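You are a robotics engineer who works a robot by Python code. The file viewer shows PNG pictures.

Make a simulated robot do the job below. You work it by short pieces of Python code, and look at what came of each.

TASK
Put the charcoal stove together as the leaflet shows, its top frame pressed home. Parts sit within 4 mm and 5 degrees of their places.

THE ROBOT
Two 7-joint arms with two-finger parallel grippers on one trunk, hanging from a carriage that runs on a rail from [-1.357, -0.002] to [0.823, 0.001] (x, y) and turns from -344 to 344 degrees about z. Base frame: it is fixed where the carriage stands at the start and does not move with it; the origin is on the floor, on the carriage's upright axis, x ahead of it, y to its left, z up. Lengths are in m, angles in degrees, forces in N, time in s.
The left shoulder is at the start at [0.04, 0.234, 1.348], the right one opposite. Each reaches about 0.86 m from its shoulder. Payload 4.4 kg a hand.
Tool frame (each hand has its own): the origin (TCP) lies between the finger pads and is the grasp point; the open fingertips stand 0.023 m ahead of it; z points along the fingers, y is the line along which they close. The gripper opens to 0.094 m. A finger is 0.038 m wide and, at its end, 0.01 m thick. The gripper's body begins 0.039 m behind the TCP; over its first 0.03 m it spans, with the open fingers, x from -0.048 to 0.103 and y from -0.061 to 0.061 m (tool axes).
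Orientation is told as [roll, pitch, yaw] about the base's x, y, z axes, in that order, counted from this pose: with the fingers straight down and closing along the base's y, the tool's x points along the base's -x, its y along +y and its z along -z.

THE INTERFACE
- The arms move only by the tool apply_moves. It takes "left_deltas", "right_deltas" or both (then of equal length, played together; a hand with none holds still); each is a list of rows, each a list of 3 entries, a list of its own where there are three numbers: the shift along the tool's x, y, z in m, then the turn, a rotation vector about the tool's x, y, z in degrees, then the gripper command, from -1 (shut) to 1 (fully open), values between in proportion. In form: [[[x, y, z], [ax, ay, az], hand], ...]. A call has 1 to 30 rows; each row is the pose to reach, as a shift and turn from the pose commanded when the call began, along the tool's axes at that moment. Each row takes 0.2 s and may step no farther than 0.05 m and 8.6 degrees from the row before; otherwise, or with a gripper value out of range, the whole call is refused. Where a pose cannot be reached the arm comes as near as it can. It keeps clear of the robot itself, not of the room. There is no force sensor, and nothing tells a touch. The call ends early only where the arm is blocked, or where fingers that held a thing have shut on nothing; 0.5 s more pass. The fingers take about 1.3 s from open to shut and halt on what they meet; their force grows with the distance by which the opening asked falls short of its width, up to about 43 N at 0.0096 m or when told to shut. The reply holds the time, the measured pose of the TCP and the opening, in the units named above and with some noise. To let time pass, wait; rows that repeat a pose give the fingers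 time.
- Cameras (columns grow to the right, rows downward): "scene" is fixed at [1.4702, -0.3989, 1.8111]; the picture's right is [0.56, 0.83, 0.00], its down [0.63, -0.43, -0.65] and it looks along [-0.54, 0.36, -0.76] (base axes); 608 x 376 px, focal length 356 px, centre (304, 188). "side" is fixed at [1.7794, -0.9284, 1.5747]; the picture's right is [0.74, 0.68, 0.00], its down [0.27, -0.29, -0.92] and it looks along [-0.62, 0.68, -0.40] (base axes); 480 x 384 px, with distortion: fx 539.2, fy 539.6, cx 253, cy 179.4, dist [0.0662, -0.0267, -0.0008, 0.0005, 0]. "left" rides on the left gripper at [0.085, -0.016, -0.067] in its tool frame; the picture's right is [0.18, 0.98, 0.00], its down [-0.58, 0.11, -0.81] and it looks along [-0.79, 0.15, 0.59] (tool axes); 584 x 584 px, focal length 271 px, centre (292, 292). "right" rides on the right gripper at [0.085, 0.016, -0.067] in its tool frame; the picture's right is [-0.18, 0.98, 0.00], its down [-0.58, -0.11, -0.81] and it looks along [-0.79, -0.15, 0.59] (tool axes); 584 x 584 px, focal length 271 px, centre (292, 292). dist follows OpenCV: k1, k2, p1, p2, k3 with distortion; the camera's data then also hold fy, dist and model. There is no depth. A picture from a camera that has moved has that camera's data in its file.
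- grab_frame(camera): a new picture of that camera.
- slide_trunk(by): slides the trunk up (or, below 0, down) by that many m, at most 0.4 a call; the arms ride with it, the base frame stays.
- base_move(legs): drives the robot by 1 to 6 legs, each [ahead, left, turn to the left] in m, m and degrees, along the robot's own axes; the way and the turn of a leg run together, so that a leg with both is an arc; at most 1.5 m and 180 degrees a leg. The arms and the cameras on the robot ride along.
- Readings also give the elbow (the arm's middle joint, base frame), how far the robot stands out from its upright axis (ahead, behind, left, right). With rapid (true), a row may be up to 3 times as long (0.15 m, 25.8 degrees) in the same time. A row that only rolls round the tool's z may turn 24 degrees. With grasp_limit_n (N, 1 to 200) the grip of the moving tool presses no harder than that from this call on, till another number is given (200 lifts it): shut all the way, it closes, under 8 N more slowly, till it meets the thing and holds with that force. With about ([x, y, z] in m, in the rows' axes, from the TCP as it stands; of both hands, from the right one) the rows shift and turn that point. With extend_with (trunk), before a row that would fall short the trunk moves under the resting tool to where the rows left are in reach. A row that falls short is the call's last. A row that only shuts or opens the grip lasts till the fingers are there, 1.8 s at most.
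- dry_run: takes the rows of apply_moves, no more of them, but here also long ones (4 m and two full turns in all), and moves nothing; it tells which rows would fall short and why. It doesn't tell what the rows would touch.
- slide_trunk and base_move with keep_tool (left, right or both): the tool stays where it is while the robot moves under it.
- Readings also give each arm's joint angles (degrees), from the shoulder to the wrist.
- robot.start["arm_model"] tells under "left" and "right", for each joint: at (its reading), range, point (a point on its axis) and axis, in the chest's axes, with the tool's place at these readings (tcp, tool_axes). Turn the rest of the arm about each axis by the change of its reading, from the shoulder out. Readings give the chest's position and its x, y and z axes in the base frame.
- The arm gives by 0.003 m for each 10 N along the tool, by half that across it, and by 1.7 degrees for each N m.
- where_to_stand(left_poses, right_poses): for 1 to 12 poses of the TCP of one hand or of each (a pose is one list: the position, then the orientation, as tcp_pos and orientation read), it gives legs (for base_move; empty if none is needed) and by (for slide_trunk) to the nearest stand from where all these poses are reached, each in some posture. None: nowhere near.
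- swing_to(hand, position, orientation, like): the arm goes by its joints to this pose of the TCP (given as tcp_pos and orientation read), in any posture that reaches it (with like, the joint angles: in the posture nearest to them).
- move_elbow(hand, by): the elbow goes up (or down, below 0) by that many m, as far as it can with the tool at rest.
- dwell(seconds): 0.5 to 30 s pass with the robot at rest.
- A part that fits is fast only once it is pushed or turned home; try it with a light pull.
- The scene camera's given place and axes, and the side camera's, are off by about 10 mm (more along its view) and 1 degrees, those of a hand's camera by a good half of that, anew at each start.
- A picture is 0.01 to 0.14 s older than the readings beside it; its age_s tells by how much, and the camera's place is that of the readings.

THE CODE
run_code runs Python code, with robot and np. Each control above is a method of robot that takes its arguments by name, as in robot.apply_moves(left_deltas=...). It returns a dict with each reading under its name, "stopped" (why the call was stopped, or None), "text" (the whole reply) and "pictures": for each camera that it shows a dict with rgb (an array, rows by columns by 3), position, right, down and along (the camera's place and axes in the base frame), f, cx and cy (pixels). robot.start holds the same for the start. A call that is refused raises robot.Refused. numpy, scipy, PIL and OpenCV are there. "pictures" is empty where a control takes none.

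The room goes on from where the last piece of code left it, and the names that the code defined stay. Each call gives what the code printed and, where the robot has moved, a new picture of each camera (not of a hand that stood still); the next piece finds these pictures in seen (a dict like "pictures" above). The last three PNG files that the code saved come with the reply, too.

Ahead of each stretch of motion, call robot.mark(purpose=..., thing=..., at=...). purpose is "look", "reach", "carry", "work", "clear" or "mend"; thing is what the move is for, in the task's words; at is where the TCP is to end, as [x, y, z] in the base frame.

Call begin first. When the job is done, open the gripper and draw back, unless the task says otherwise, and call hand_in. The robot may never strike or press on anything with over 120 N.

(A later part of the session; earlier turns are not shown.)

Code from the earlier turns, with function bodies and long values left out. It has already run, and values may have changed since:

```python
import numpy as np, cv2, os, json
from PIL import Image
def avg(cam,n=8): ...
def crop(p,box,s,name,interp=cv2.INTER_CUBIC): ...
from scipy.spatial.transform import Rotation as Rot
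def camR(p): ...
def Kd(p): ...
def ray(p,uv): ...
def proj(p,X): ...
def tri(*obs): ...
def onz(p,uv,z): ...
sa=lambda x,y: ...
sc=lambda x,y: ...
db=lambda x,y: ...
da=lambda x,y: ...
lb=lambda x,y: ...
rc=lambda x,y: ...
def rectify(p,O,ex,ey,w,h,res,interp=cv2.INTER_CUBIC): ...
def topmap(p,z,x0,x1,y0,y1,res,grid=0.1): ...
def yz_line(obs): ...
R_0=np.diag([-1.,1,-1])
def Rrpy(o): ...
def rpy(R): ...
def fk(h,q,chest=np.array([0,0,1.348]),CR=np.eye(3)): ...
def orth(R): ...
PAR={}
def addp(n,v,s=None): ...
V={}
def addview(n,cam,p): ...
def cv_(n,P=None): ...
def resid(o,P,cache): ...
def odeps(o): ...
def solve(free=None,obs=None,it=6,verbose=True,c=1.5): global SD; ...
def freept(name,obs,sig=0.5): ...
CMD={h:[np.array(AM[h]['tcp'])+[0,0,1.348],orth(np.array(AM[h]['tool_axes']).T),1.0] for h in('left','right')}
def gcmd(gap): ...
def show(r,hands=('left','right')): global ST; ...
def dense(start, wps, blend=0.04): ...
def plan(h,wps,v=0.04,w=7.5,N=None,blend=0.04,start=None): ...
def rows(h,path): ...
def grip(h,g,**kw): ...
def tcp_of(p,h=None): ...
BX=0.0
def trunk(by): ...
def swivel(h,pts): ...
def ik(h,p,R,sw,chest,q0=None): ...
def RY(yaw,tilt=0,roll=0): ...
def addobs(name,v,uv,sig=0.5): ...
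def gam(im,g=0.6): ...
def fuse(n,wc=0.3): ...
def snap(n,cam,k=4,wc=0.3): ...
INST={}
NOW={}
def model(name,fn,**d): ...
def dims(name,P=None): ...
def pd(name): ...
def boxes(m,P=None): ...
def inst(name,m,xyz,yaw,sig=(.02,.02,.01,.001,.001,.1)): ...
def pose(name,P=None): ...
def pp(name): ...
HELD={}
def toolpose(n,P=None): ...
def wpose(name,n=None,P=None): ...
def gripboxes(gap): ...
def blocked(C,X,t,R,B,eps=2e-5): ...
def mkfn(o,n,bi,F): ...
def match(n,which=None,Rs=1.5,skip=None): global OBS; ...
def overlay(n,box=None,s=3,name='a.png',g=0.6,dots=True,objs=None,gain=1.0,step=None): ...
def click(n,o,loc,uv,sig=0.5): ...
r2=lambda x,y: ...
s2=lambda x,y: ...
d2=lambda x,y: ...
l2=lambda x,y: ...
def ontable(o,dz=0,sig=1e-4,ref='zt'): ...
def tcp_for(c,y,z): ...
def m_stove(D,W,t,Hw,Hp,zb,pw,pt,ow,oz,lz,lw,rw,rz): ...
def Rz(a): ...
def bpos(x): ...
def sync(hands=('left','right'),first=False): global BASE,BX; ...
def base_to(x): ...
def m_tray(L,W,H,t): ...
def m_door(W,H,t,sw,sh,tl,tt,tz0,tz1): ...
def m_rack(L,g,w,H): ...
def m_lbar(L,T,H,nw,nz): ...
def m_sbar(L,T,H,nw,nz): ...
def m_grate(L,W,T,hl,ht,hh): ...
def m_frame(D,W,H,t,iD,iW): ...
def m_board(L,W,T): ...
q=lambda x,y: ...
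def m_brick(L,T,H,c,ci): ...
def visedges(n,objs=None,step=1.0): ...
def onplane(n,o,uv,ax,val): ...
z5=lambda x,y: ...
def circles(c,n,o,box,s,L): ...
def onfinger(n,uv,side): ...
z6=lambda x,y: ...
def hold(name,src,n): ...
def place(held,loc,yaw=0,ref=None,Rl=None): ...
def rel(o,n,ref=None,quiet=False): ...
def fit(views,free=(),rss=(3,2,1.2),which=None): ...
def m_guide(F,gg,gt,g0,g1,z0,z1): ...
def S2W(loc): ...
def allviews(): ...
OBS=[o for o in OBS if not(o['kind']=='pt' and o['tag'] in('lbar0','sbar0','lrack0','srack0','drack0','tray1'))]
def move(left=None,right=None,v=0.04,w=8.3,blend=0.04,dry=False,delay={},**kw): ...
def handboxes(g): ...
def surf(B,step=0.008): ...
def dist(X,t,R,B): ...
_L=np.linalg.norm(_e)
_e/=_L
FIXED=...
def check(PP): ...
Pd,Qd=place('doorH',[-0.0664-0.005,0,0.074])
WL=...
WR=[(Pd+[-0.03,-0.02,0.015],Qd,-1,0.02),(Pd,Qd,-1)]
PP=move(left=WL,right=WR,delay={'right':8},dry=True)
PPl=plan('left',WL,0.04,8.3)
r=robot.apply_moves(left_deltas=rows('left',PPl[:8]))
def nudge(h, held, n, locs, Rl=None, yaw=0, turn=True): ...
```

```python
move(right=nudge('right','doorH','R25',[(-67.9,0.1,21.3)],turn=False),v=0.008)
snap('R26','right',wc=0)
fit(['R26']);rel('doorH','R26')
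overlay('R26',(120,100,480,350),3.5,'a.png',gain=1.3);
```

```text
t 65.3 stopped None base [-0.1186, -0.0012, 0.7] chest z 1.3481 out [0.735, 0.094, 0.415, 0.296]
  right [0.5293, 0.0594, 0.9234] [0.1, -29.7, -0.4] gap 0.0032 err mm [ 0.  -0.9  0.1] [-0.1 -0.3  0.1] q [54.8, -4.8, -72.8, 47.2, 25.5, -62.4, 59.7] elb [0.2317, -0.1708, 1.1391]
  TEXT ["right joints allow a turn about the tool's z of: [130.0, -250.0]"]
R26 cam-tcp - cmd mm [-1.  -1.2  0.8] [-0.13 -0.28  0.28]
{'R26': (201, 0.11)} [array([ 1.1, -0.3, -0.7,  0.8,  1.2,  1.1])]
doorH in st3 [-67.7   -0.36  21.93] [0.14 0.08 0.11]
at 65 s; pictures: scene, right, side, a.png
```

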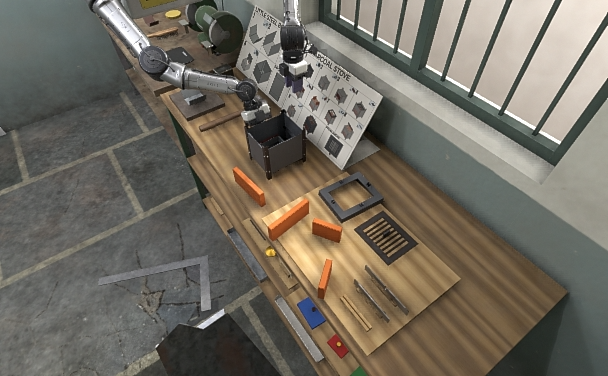

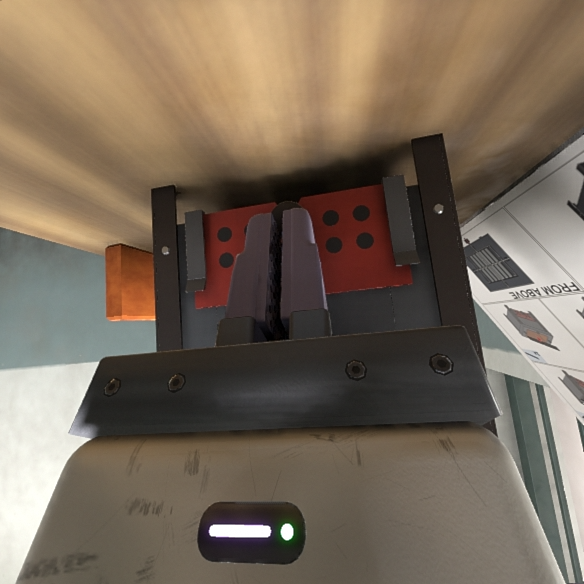

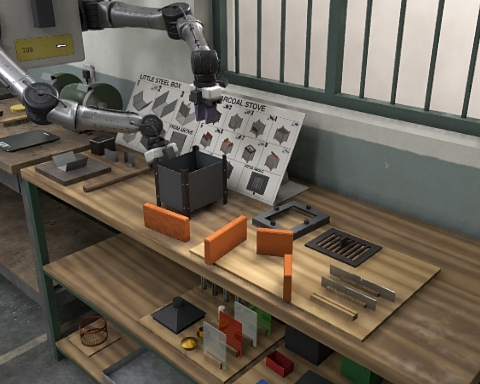

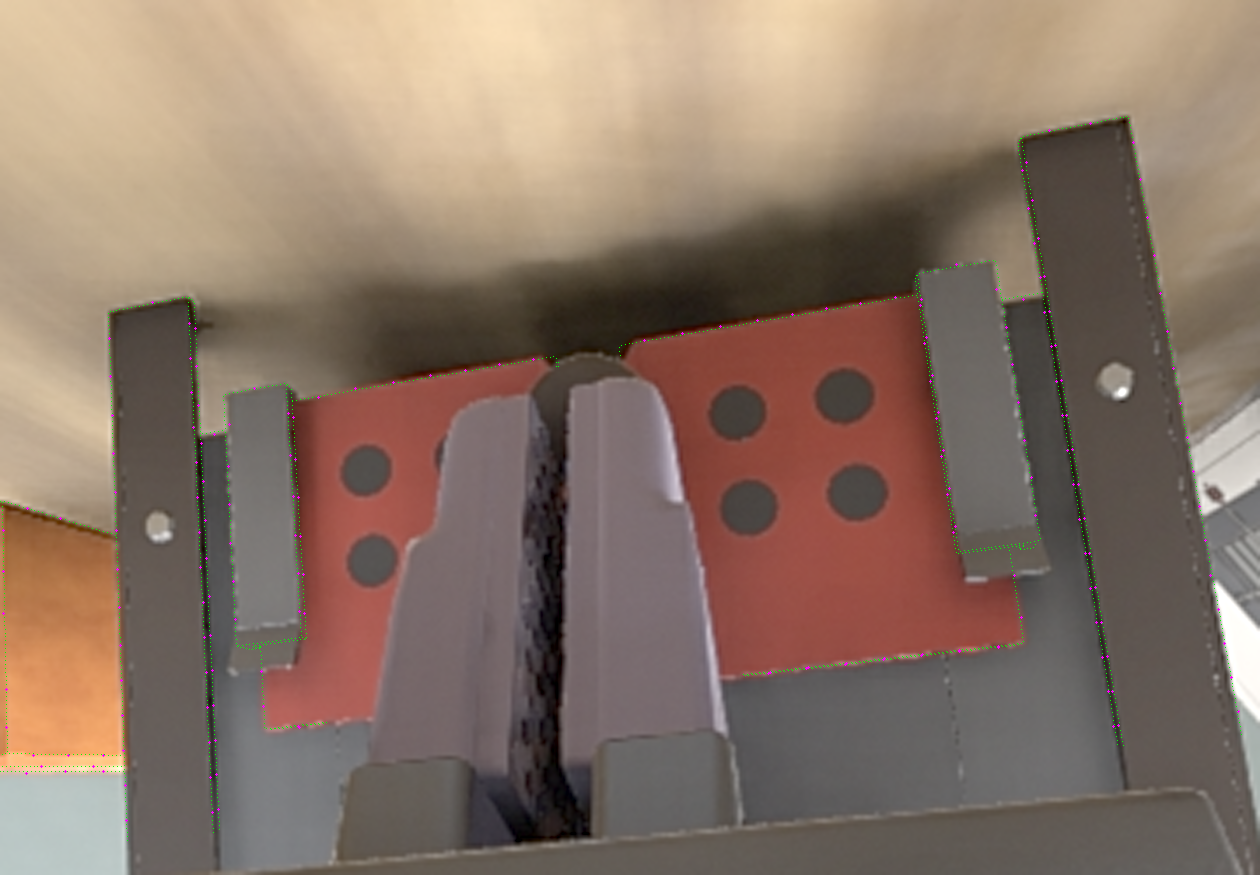

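```python
def settle(name,held,n,sig=(.003,.003,.003,.02,.02,.02)):
    t,R=wpose(held,n);INST[name]=INST[held];yaw=np.arctan2(R[1,0]-R[0,1],R[0,0]+R[1,1]);rv=Rot.from_matrix(Rz(-np.degrees(yaw))@R).as_rotvec()
    addp(name,np.r_[t,rv[:2],yaw],sig)
    for k in NOW:
        if NOW[k]==held: NOW[k]=name
robot.mark(purpose='clear',thing='door',at=[0.32,-0.11,1.03])
grip('right',gcmd(0.022));settle('door1','doorH','R26')
p=CMD['right'][0].copy()
move(right=[(p+[-0.035,0,0.015],RY(0,28),gcmd(0.04),0.015),([0.455,0.025,0.97],RY(15,22),gcmd(0.05))],v=0.035)
snap('R27','right')
move(right=[([0.32,-0.11,1.03],RY(98,0),gcmd(0.05))])
fit(['R27'],['door1']);rel('door1','R27')
overlay('R27',(120,60,480,350),3,'a.png',gain=1.3);
```

```text
t 66.2 stopped None base [-0.1186, -0.0012, 0.7] chest z 1.3481 out [0.735, 0.094, 0.415, 0.296]
  right [0.5289, 0.0592, 0.9214] [0.1, -29.7, -0.4] gap 0.0223 err mm [-0.4 -1.1 -1.9] [-0.1 -0.3  0.1] q [54.7, -4.8, -72.9, 47.0, 25.4, -62.2, 59.7] elb [0.2306, -0.1716, 1.1392]
  TEXT ["right joints allow a turn about the tool's z of: [130.0, -250.0]"]
t 67.9 stopped None base [-0.1186, -0.0013, 0.7] chest z 1.3473 out [0.735, 0.094, 0.415, 0.352]
  right [0.4546, 0.024, 0.9695] [-0.2, -22.2, 15.3] gap 0.0498 err mm [-0.4 -1.  -0.5] [-0.1 -0.2  0.2] q [53.8, 11.1, -73.9, 79.6, 36.6, -76.2, 50.6] elb [0.2296, -0.2718, 1.1363]
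  TEXT ["right joints allow a turn about the tool's z of: [160.0, -250.0]"]
R27 cam-tcp - cmd mm [-1.1 -1.5 -0.2] [-0.2  -0.38  0.2 ]
t 70.9 stopped None base [-0.1186, -0.0012, 0.7] chest z 1.3468 out [0.735, 0.094, 0.415, 0.491]
  right [0.32, -0.1095, 1.0288] [-0.3, 0.0, 98.2] gap 0.0498 err mm [ 0.   0.5 -1.2] [ 0.  -0.3  0.2] q [66.0, 35.2, -86.8, 112.3, 67.5, -87.4, -20.6] elb [0.2191, -0.4202, 1.2176]
  TEXT ["right joints allow a turn about the tool's z of: [210.0, -160.0]"]
{'R27': (82, 0.11)} [array([ 0.1, -0.4,  0. ,  0.5,  0.9,  0.2])]
door1 in st3 [-68.76  -1.22  22.02] [-0.81 -1.11 -0.77]
at 71 s; pictures: scene, right, side, a.png
```

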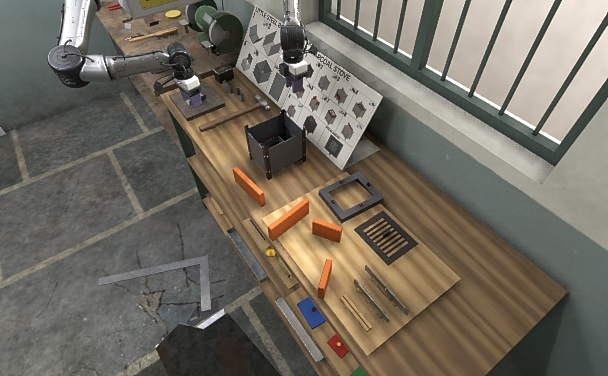

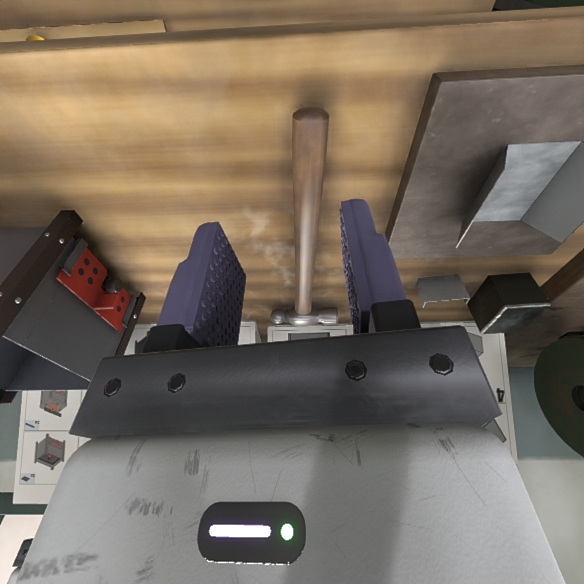

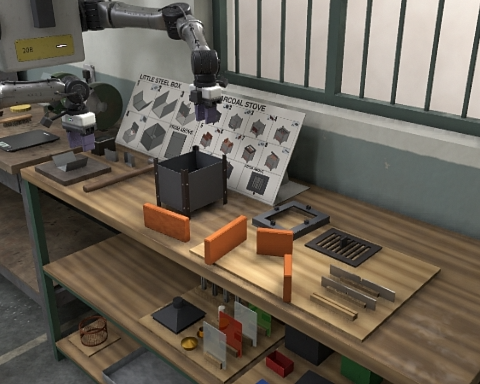

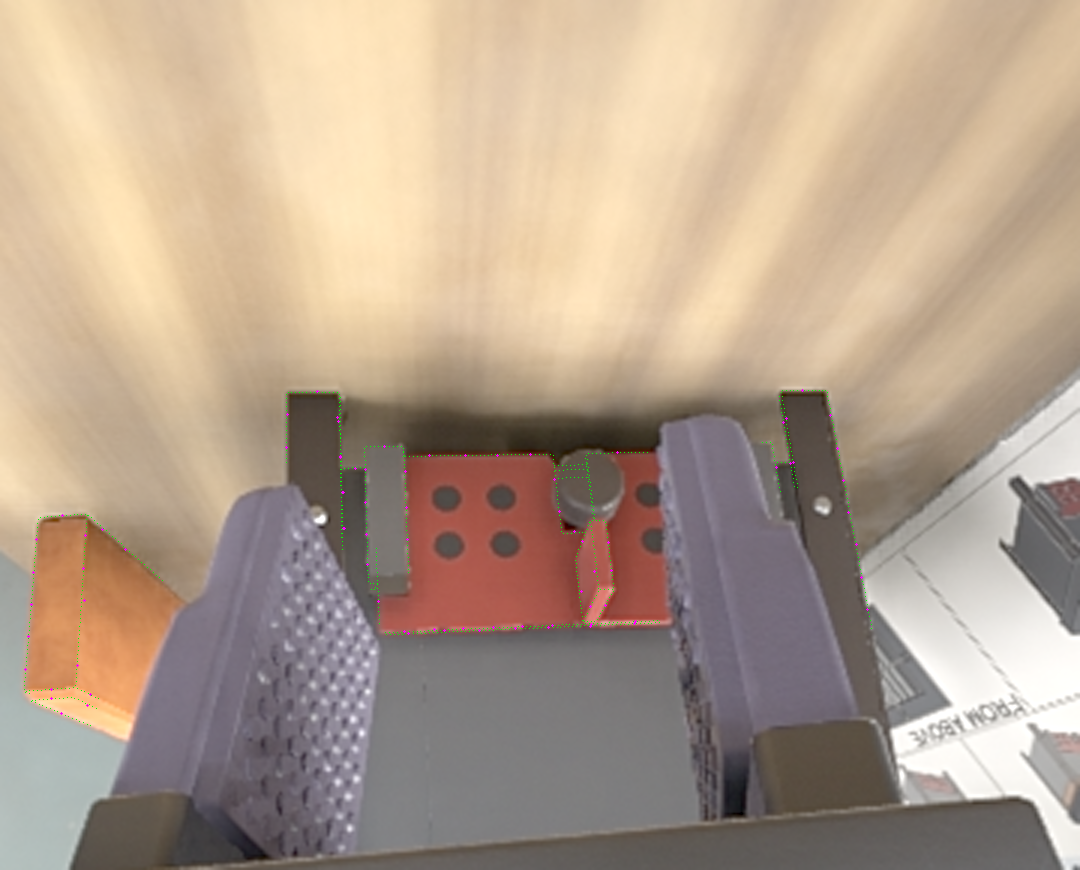

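```python
snap('R28','right');fit(['R27','R28'],['door1']);rel('door1','R27')
robot.mark(purpose='reach',thing='grate and long brick',at=[1.122,0.147,0.89])
base_to(0.485)
snap('L29','left');snap('R29','right')
tg,Rg=pose('grate0');tb,Rb=pose('b2i');yb=np.degrees(PAR['b2i'][5])
move(left=[(tg+[0,0,0.075],RY(-90),gcmd(0.028))],right=[(tb+[0,0,0.115],RY(yb),gcmd(0.04))]);sync()
snap('L30','left',8);snap('R30','right')
fit(['L29','R29','L30','R30'],['d_grate','grate0','b2i']);pd('grate');pp('grate0');pp('b2i')
def tcp_in(o,n): T,Q=toolpose(n);t,R=wpose(o,n);print('tcp in',o,np.round(R.T@(T-t)*1000,2),np.round(rpy(R.T@Q),2))
tcp_in('grate0','L30');tcp_in('b2i','R30')
overlay('L30',(0,0,584,350),2.5,'a.png',gain=1.5);overlay('R30',(0,0,584,350),2.5,'b.png',g=0.8);
```

```text
R28 cam-tcp - cmd mm [-1.4  0.1 -0.5] [ 0.01 -0.26  0.28]
{'R27': (83, 0.14), 'R28': (95, 0.18)} [array([ 0.1, -0.3,  0. ,  0.5,  1. ,  0.3]), array([-0.1,  0.4,  0.3, -0.4, -1. ,  0.3])]
door1 in st3 [-68.48  -0.88  21.99] [-0.51 -1.13 -0.57]
base [0.4852 0.6188]
t 74.6 stopped None base [0.4863, -0.0023, 0.5] chest z 1.3474 out [0.735, 0.094, 0.414, 0.491]
  left [1.1647, 0.1911, 1.0997] [0.0, -0.4, -89.9] gap 0.0321 err mm [-0.3  0.  -0.3] [-0.4 -0.   0.1] q [91.5, 19.7, -111.4, 55.3, 103.8, -73.6, -57.3] elb [0.8841, 0.3374, 1.3456]
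  right [0.9246, -0.1092, 1.0294] [-0.3, 0.0, 98.2] gap 0.0498 err mm [-0.5 -0.2 -0.6] [ 0.  -0.3  0.2] q [66.0, 35.2, -86.8, 112.3, 67.5, -87.5, -20.5] elb [0.8248, -0.4183, 1.2145]
L29 cam-tcp - cmd mm [-1.   0.2 -1.3] [-0.48  0.06 -0.09]
R29 cam-tcp - cmd mm [-2.5 -1.4 -0.5] [ 0.01 -0.27  0.1 ]
t 76.3 stopped None base [0.4866, -0.0023, 0.5] chest z 1.3462 out [0.695, 0.094, 0.379, 0.452]
  left [1.1226, 0.1454, 0.9345] [-0.1, -0.4, -89.9] gap 0.0288 err mm [ 0.3 -1.3  0.9] [-0.4  0.1  0.1] q [77.5, 13.8, -115.2, 52.5, 98.1, -60.1, -51.5] elb [0.88, 0.2988, 1.254]
  right [0.9111, -0.0745, 0.9722] [-0.1, 0.1, 98.7] gap 0.0412 err mm [-0.7 -0.9 -1.7] [-0.1 -0.1  0.3] q [61.2, 29.4, -90.1, 107.4, 61.4, -84.3, -18.5] elb [0.8282, -0.3851, 1.1825]
  TEXT ["left joints allow a turn about the tool's z of: [120.0, -230.0]", "right joints allow a turn about the tool's z of: [220.0, -160.0]"]
base [0.4851 0.5974]
L30 cam-tcp - cmd mm [-1.4 -0.5 -0.8] [-0.39  0.09 -0.01]
R30 cam-tcp - cmd mm [-1.5 -0.1 -1.3] [ 0.   -0.29  0.22]
{'L29': (283, 0.2), 'R29': (347, 0.16), 'L30': (179, 0.27), 'R30': (273, 0.16)} [array([-0.6, -0.3, -0.1,  0.2, -0. , -0.2]), array([-0. , -0.1,  0.2,  1.2, -0.1, -1.1]), array([-0.1, -0.3, -0.1, -0.8, -1.3, -0.1]), array([-0.6,  0.2,  0.5,  0.5,  0.1, -0.6])]
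grate {'L': ((78.6), (0.1)), 'W': ((63.4), (0.0)), 'T': ((5.0), (0.1)), 'hl': ((12.8), (0.1)), 'ht': ((5.6), (0.1)), 'hh': ((28.4), (0.1))}
grate0 [1.1226 0.1466 0.8587] [-0.04  0.05  0.02] sd [0.06 0.05 0.06] [0.03 0.03 0.04]
b2i [ 0.9117 -0.0735  0.8589] [-0.01 -0.05 98.33] sd [0.04 0.05 0.04] [0.04 0.03 0.03]
tcp in grate0 [-0.93 -1.76 74.98] [ -0.08  -0.43 -90.18]
tcp in b2i [ -0.68   0.4  113.67] [-0.23  0.17  0.24]
at 76 s; pictures: scene, right, left, side, a.png, b.png
```

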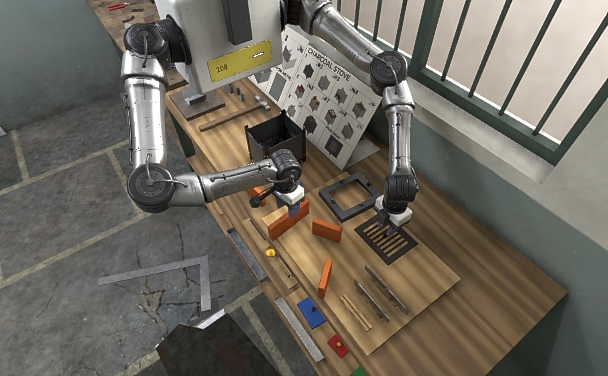

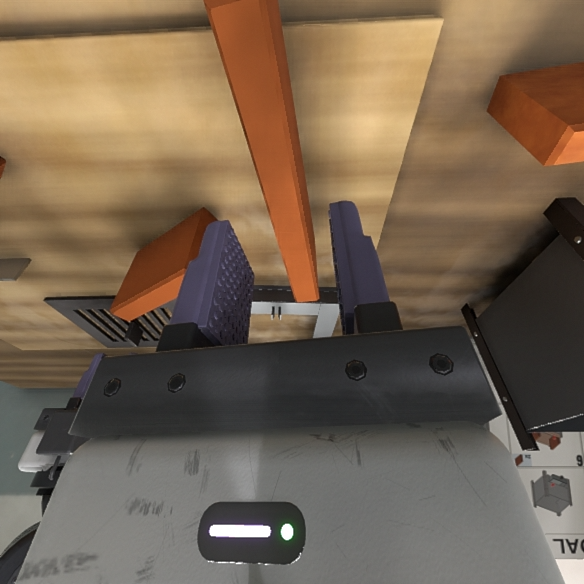

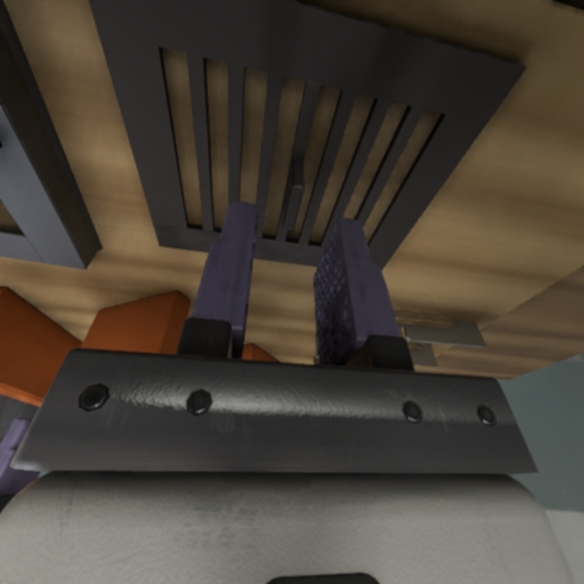

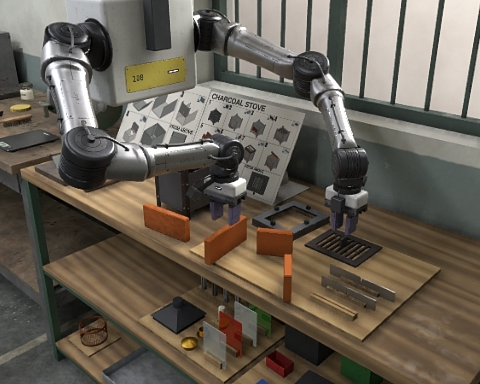

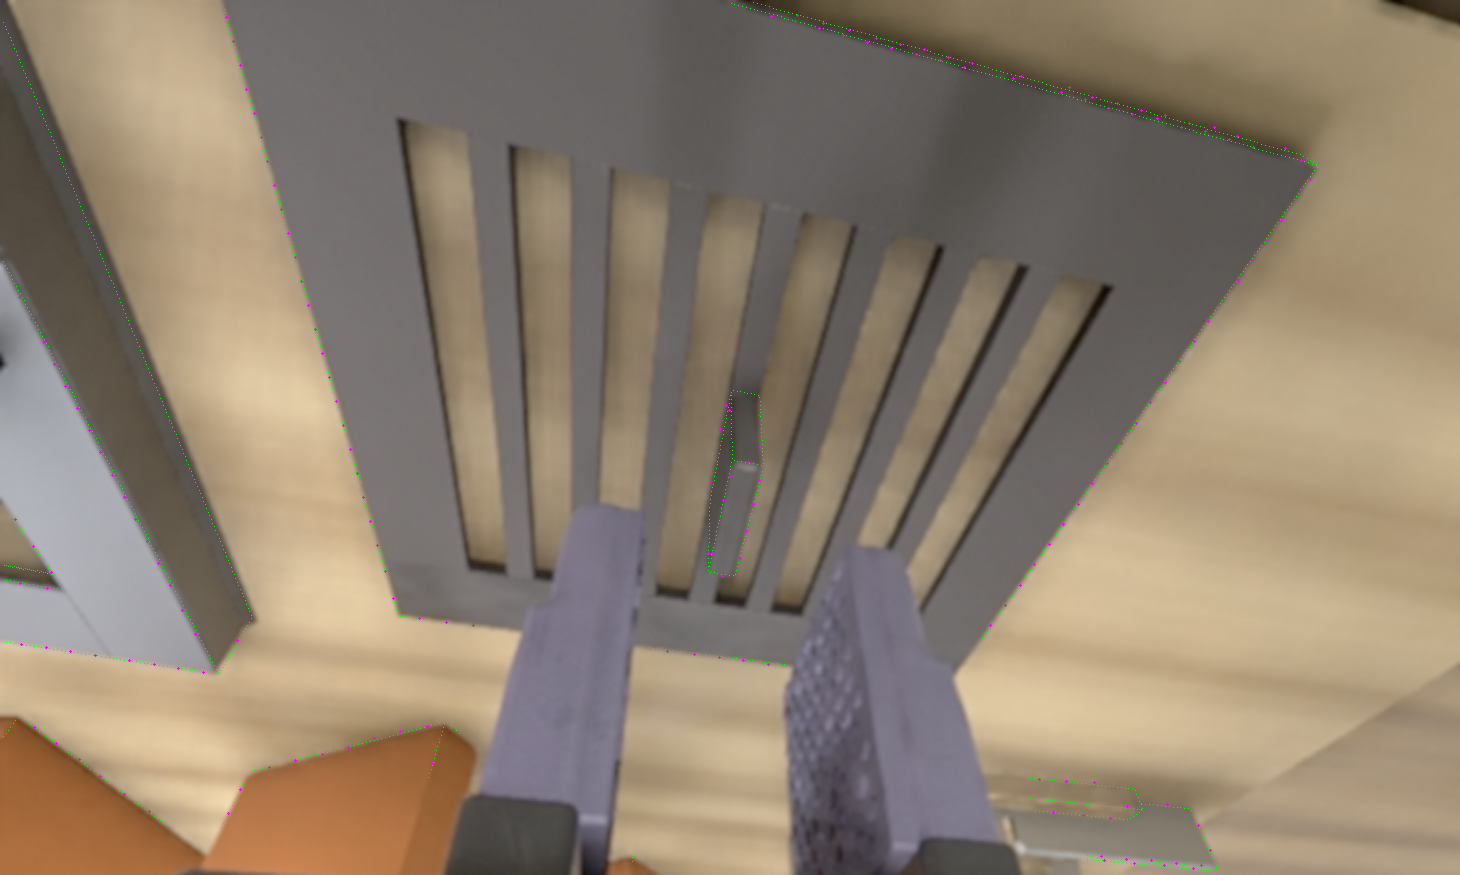

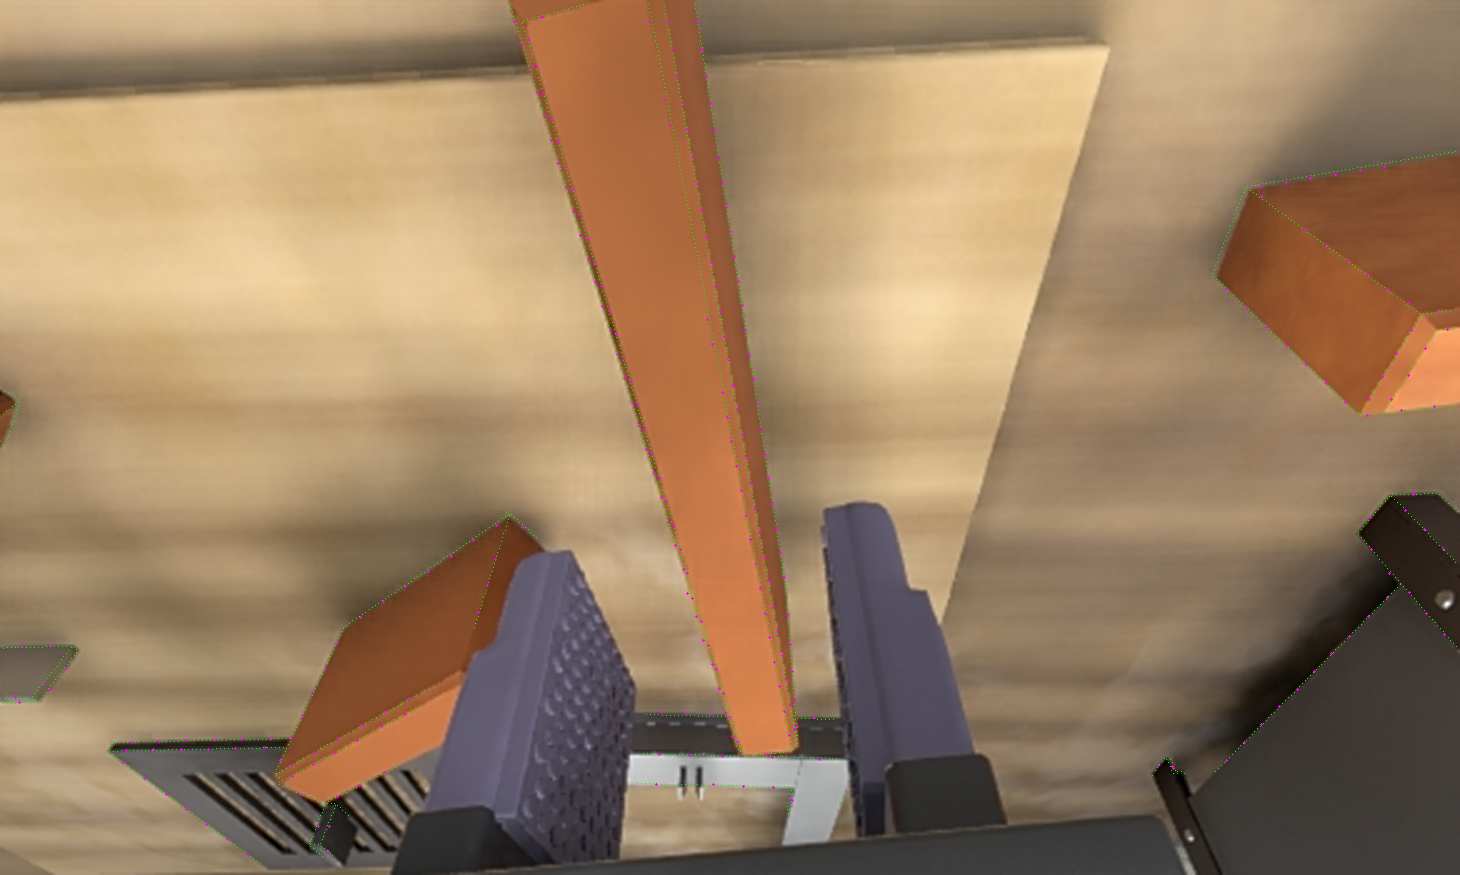

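```python
def aim(h,o,n,loc,Rl,gap):
    T,Q=toolpose(n);t,R=wpose(o,n)
    return (t+R@np.array(loc)/1000+CMD[h][0]-T,R@Rl@Q.T@CMD[h][1],gcmd(gap))
move(left=[aim('left','grate0','L30',(0,0,30.5),RY(-90),0.022)],right=[aim('right','b2i','R30',(0,0,79.5),RY(0),0.032)],v=0.02)
snap('L31','left');snap('R31','right');fit(['L31','R31']);tcp_in('grate0','L31');tcp_in('b2i','R31')
def grip2(g1,g2):
    r=robot.apply_moves(left_deltas=[[[0,0,0],[0,0,0],g1]],right_deltas=[[[0,0,0],[0,0,0],g2]]);CMD['left'][2]=g1;CMD['right'][2]=g2;show(r)
def medres(n,o): return float(np.median(np.abs(np.concatenate([resid(x,PAR,{})*x['sig'] for x in OBS if x.get('view')==n and x['tag']==o]))))
print(medres('L31','grate0'),medres('R31','b2i'))
a=overlay('L31',(0,0,584,350),1.3,None,gain=1.5);b=overlay('R31',(0,0,584,350),1.3,None,g=0.8);Image.fromarray(np.hstack([a,b])).save('a.png')
```

```text
t 77.9 stopped None base [0.4866, -0.0023, 0.5] chest z 1.3462 out [0.695, 0.094, 0.355, 0.448]
  left [1.1228, 0.1475, 0.8883] [0.1, 0.0, -90.0] gap 0.0223 err mm [-0.3 -0.7 -0.9] [-0.4 -0.  -0.2] q [71.8, 10.3, -113.9, 43.2, 97.2, -58.3, -55.9] elb [0.8736, 0.2771, 1.2148]
  right [0.9131, -0.0736, 0.9376] [0.1, -0.1, 98.3] gap 0.031 err mm [ 1.1 -0.6 -2.1] [-0.1 -0.1  0.1] q [58.5, 28.5, -91.2, 103.4, 59.1, -81.1, -20.0] elb [0.8225, -0.3805, 1.1664]
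  TEXT ["left joints allow a turn about the tool's z of: [110.0, -230.0]", "right joints allow a turn about the tool's z of: [240.0, -160.0]"]
L31 cam-tcp - cmd mm [-3.2 -0.7 -0.9] [-0.39 -0.03 -0.1 ]
R31 cam-tcp - cmd mm [-1.1 -1.4 -1. ] [ 0.03 -0.11  0.02]
{'L31': (153, 0.14), 'R31': (202, 0.15)} [array([-0.3, -0.5, -0.1, -0.6,  0.4, -0.4]), array([-0.2, -0.1,  0.1, -0.8,  1.5,  0.3])]
tcp in grate0 [-0.54  0.27 29.59] [  0.18   0.01 -90.07]
tcp in b2i [-0.63 -0.28 79.49] [ 0.16 -0.15 -0.15]
0.1361355498765714 0.1499947191773161
at 78 s; pictures: scene, right, left, side, a.png
```

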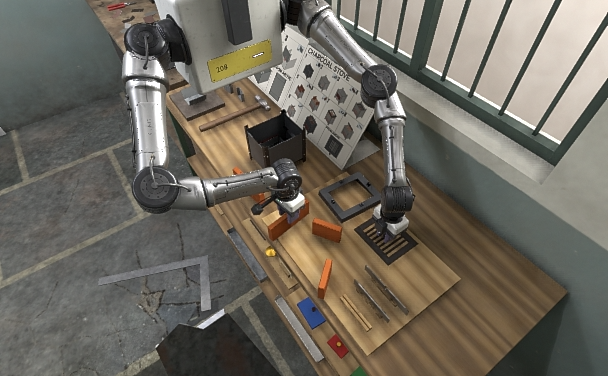

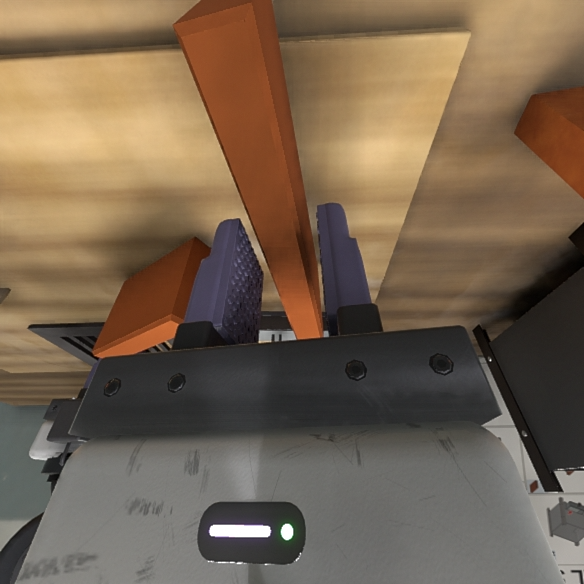

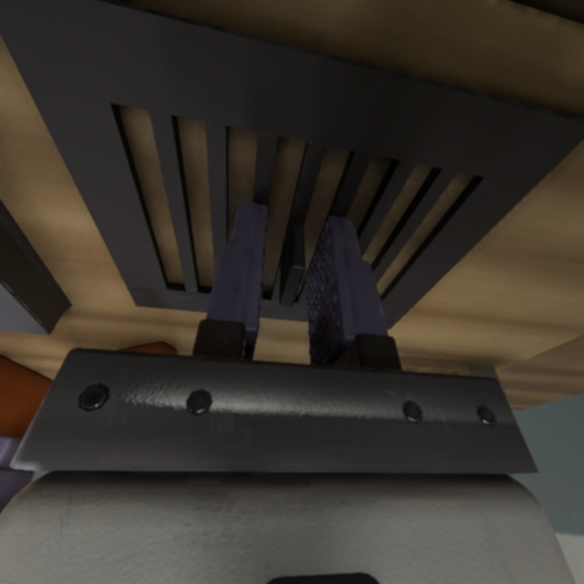

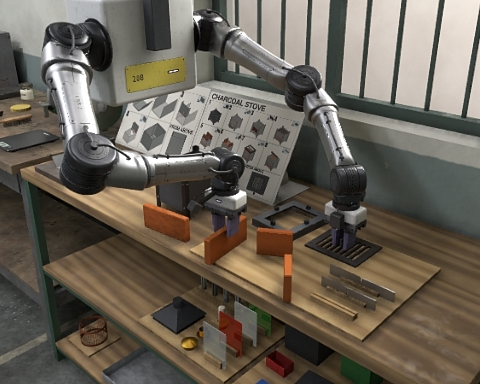

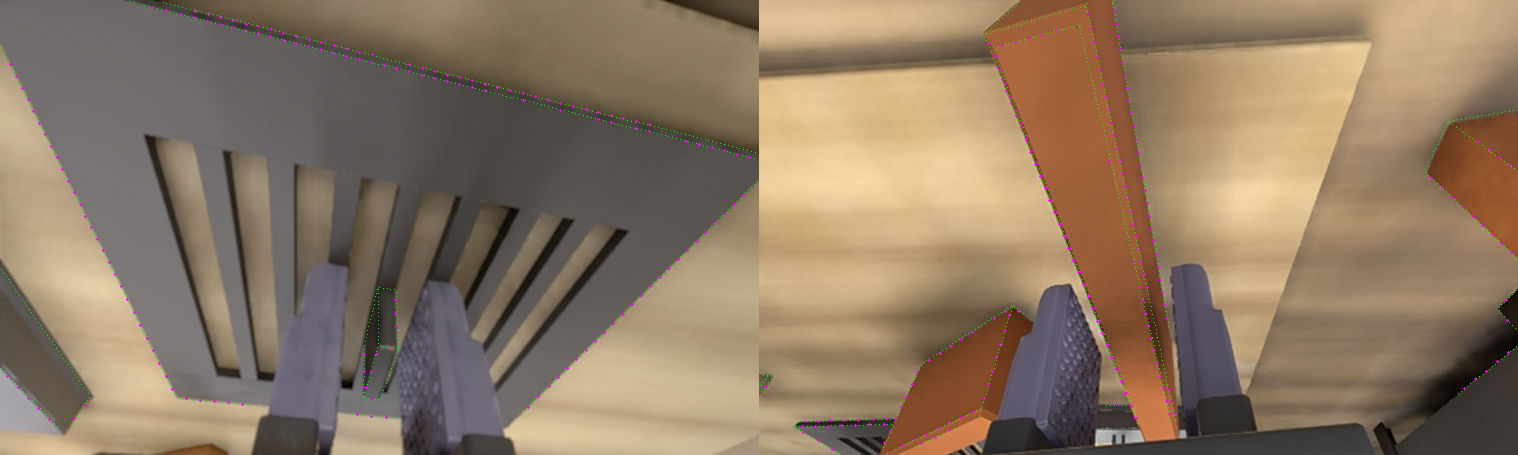

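```python
grip2(-1,-1)
def take(key,name,n):
    hold(name,NOW[key],n);NOW[key]=name;PAR[name][1]=0
take('grate','grateH','L31');take('b2','b2H','R31')
robot.mark(purpose='carry',thing='grate',at=[0.629,0.06,0.963])
pl=CMD['left'][0].copy();pr=CMD['right'][0].copy()
WL=[(pl+[0,0,0.075],CMD['left'][1],-1,0.04),([BX+0.53,0.06,1.075],RY(0),-1)]
WR=[(pr+[0,0,0.06],CMD['right'][1],-1,0.04),([BX+0.47,-0.16,1.115],RY(90),-1)]
res=check(move(left=WL,right=WR,dry=True))
assert min(d for d,i in res.values())>0.002
move(left=WL,right=WR)
snap('L32','left',8);snap('R32','right');V['L32']['with']='R32';V['R32']['with']='L32'
fit(['L32'],['grateH'],which=['grateH']);fit(['R32'],['b2H'],which=['b2H']);pp('grateH');pp('b2H')
a=overlay('L32',(0,0,584,350),1.3,None,gain=1.5);b=overlay('R32',(0,0,584,350),1.3,None,g=0.8);Image.fromarray(np.hstack([a,b])).save('a.png')
```

```text
t 78.9 stopped None base [0.4866, -0.0023, 0.5] chest z 1.3462 out [0.695, 0.094, 0.355, 0.447]
  left [1.1231, 0.1477, 0.8884] [0.1, 0.0, -90.0] gap 0.0059 err mm [-0.  -0.5 -0.8] [-0.4 -0.  -0.2] q [71.8, 10.3, -113.9, 43.1, 97.2, -58.4, -56.0] elb [0.8747, 0.2771, 1.2187]
  right [0.9132, -0.0735, 0.9375] [0.2, -0.1, 98.3] gap 0.0173 err mm [ 1.2 -0.5 -2.2] [-0.1 -0.   0.1] q [58.4, 28.4, -91.2, 103.4, 59.2, -81.2, -20.0] elb [0.8204, -0.3836, 1.1677]
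  TEXT ["left joints allow a turn about the tool's z of: [110.0, -230.0]", "right joints allow a turn about the tool's z of: [240.0, -160.0]"]
15 rows; dry: every row is in reach
near: {'left/bench': (18.2, 0), 'grateH/bench': (11.1, 0), 'b2H/bench': (6.3, 0)} of 15
t 82.5 stopped None base [0.4866, -0.0023, 0.5] chest z 1.3473 out [0.579, 0.094, 0.401, 0.532]
  left [1.0137, 0.0604, 1.0751] [-0.6, 0.0, -0.1] gap 0.0059 err mm [-1.4  0.4  0.1] [-0.6  0.  -0.1] q [97.0, 17.8, -118.3, 91.7, 96.8, -63.3, 69.9] elb [0.8836, 0.3281, 1.3776]
  right [0.9547, -0.1608, 1.1144] [-0.1, 0.2, 90.1] gap 0.0175 err mm [-0.4 -0.8 -0.6] [-0.2 -0.1  0.1] q [72.6, 41.7, -79.9, 113.2, 77.4, -93.7, -19.5] elb [0.817, -0.4575, 1.2635]
  TEXT ["left joints allow a turn about the tool's z of: [240.0, -100.0]", "right joints allow a turn about the tool's z of: [200.0, -150.0]"]
L32 cam-tcp - cmd mm [-1.6  0.5 -1.2] [-0.51 -0.05  0.  ]
R32 cam-tcp - cmd mm [-1.7 -0.5  0.8] [-0.18 -0.03  0.09]
{'L32': (156, 0.2)} [array([-0., -0.,  0.,  0., -0., -0.])]
{'R32': (112, 0.21)} [array([-0., -0.,  0., -0.,  0., -0.])]
grateH [ 0.0005 -0.0005 -0.0296] [-0.03 -0.22 90.02] sd  
b2H [ 0.0001 -0.0002 -0.0803] [-0.1   0.25  0.05] sd [0.09 0.07 0.33] [0.05 0.09 0.06]
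at 83 s; pictures: scene, right, left, side, a.png
```

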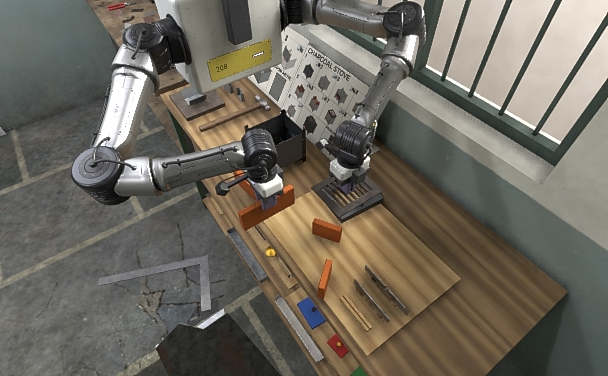

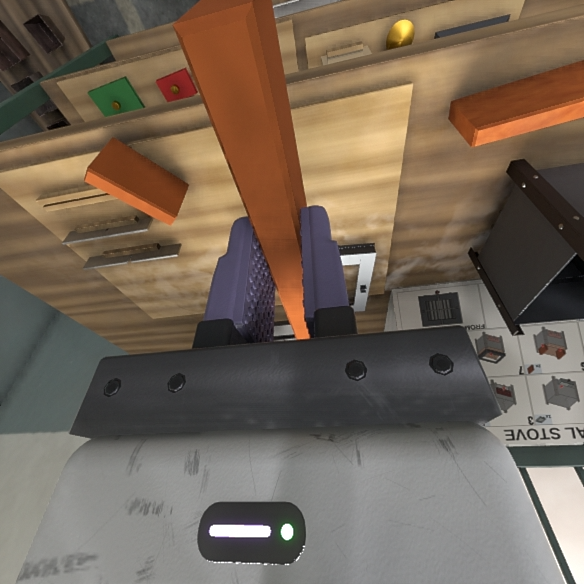

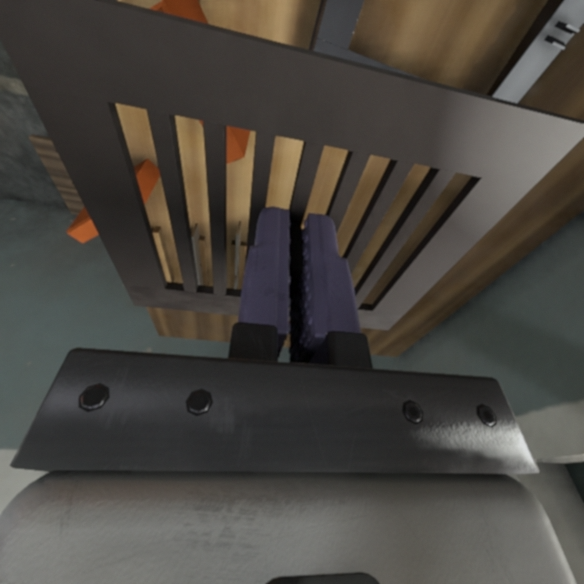

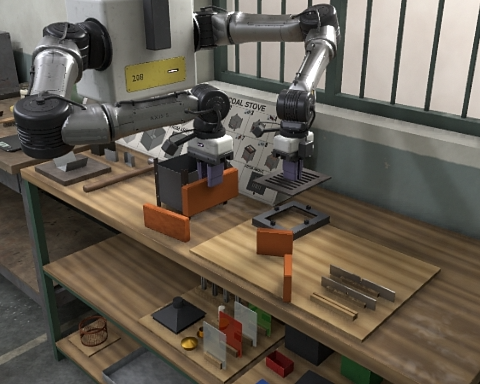

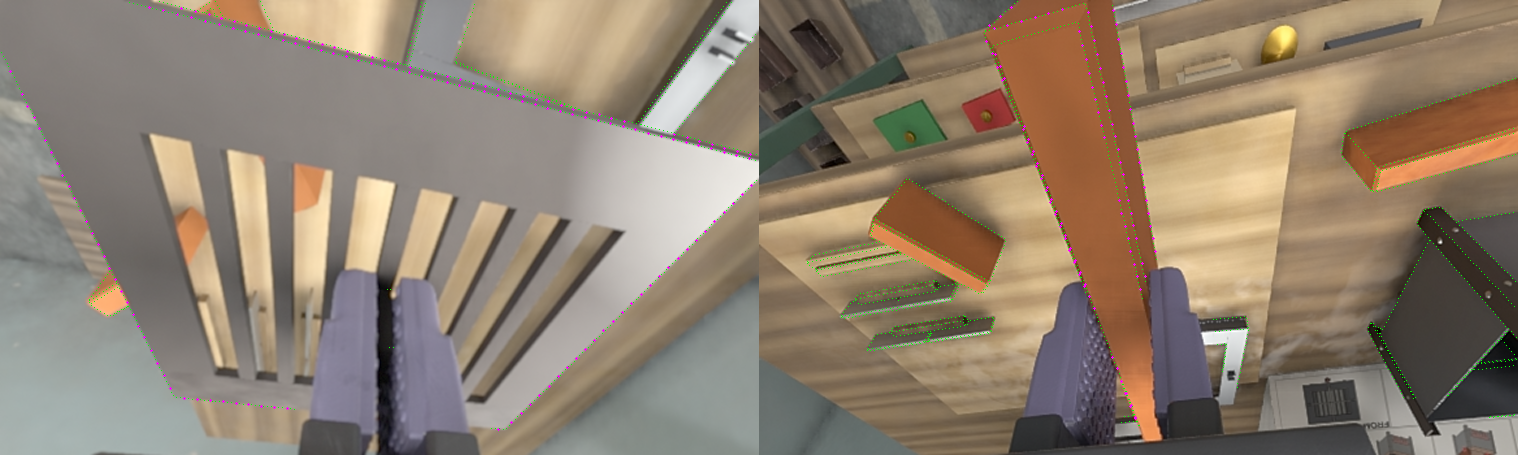

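```python
base_to(0.10)
def snaps(k,cams='LR',wc=0.3):
    out=[]
    for c in cams:
        n=c+str(k);snap(n,{'L':'left','R':'right','S':'scene','D':'side'}[c],8 if c=='L' else 4,wc);out.append(n)
    for n in out:
        if n[0]=='L' and 'R' in cams: V[n]['with']='R%s'%k
        if n[0]=='R' and 'L' in cams: V[n]['with']='L%s'%k
    return out
def statics(): return [o for o in NOW.values() if o not in HELD]
snaps(33);fit(['L33','R33'],which=statics());rel('grateH','L33')
move(left=nudge('left','grateH','L33',[(0,0,165)],yaw=90),v=0.015)
snaps(34,'LRSD');V['S34']['with']=V['D34']['with']='L34';fit(['L34','R34'],which=statics());rel('grateH','L34')
overlay('L34',(0,0,584,350),2.5,'a.png',gain=1.5);overlay('D34',(140,130,240,220),8,'b.png');
```

```text
base [0.0965 0.8152]
t 85.3 stopped None base [0.0952, -0.0, 0.7] chest z 1.3473 out [0.579, 0.094, 0.401, 0.531]
  left [0.6277, 0.0632, 1.0749] [-0.5, 0.0, 0.0] gap 0.0059 err mm [ 1.5  1.7 -0.1] [-0.5 -0.  -0.2] q [97.0, 17.9, -118.3, 91.7, 96.7, -63.3, 69.9] elb [0.4985, 0.3307, 1.377]
  right [0.5665, -0.1588, 1.1149] [0.0, 0.3, 90.2] gap 0.0175 err mm [-0.6 -0.  -0.1] [-0.3 -0.  -0. ] q [72.6, 41.7, -79.9, 113.2, 77.3, -93.7, -19.5] elb [0.433, -0.4559, 1.2613]
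L33 cam-tcp - cmd mm [-0.1  0.9 -1.6] [-0.58 -0.1  -0.04]
R33 cam-tcp - cmd mm [-0.6 -0.1  0.1] [-0.16  0.09 -0.08]
{'L33': (130, 0.21), 'R33': (148, 0.18)} [array([ 0.5, -0.4,  0.1, -0.6,  0.9, -0.9]), array([-0.9,  0.4,  0.7, -0.5,  0.6, -1. ])]
grateH in st3 [ -1.18   1.47 195.02] [-0.13  0.37 90.17]
t 87.1 stopped None base [0.0948, -0.0, 0.7] chest z 1.3474 out [0.582, 0.094, 0.395, 0.531]
  left [0.6291, 0.061, 1.046] [-0.6, 0.0, -0.1] gap 0.0059 err mm [1.6 1.2 1. ] [-1.  -0.1 -0.1] q [93.9, 16.9, -118.9, 89.4, 94.7, -61.7, 69.7] elb [0.4994, 0.3224, 1.3577]
  TEXT ["left joints allow a turn about the tool's z of: [240.0, -100.0]"]
L34 cam-tcp - cmd mm [ 0.3  1.5 -0.2] [-0.99 -0.14 -0.06]
R34 cam-tcp - cmd mm [-0.8 -0.2  0.1] [-0.17  0.09 -0.08]
{'L34': (158, 0.27), 'R34': (145, 0.18)} [array([ 0.9,  0.2,  0.6, -1.5,  1.7, -1.3]), array([-0.8,  0.2,  0.6, -0.6,  0.6, -1.2])]
grateH in st3 [  1.     0.11 166.16] [-0.13  0.42 90.09]
at 87 s; pictures: scene, right, left, side, a.png, b.png
```

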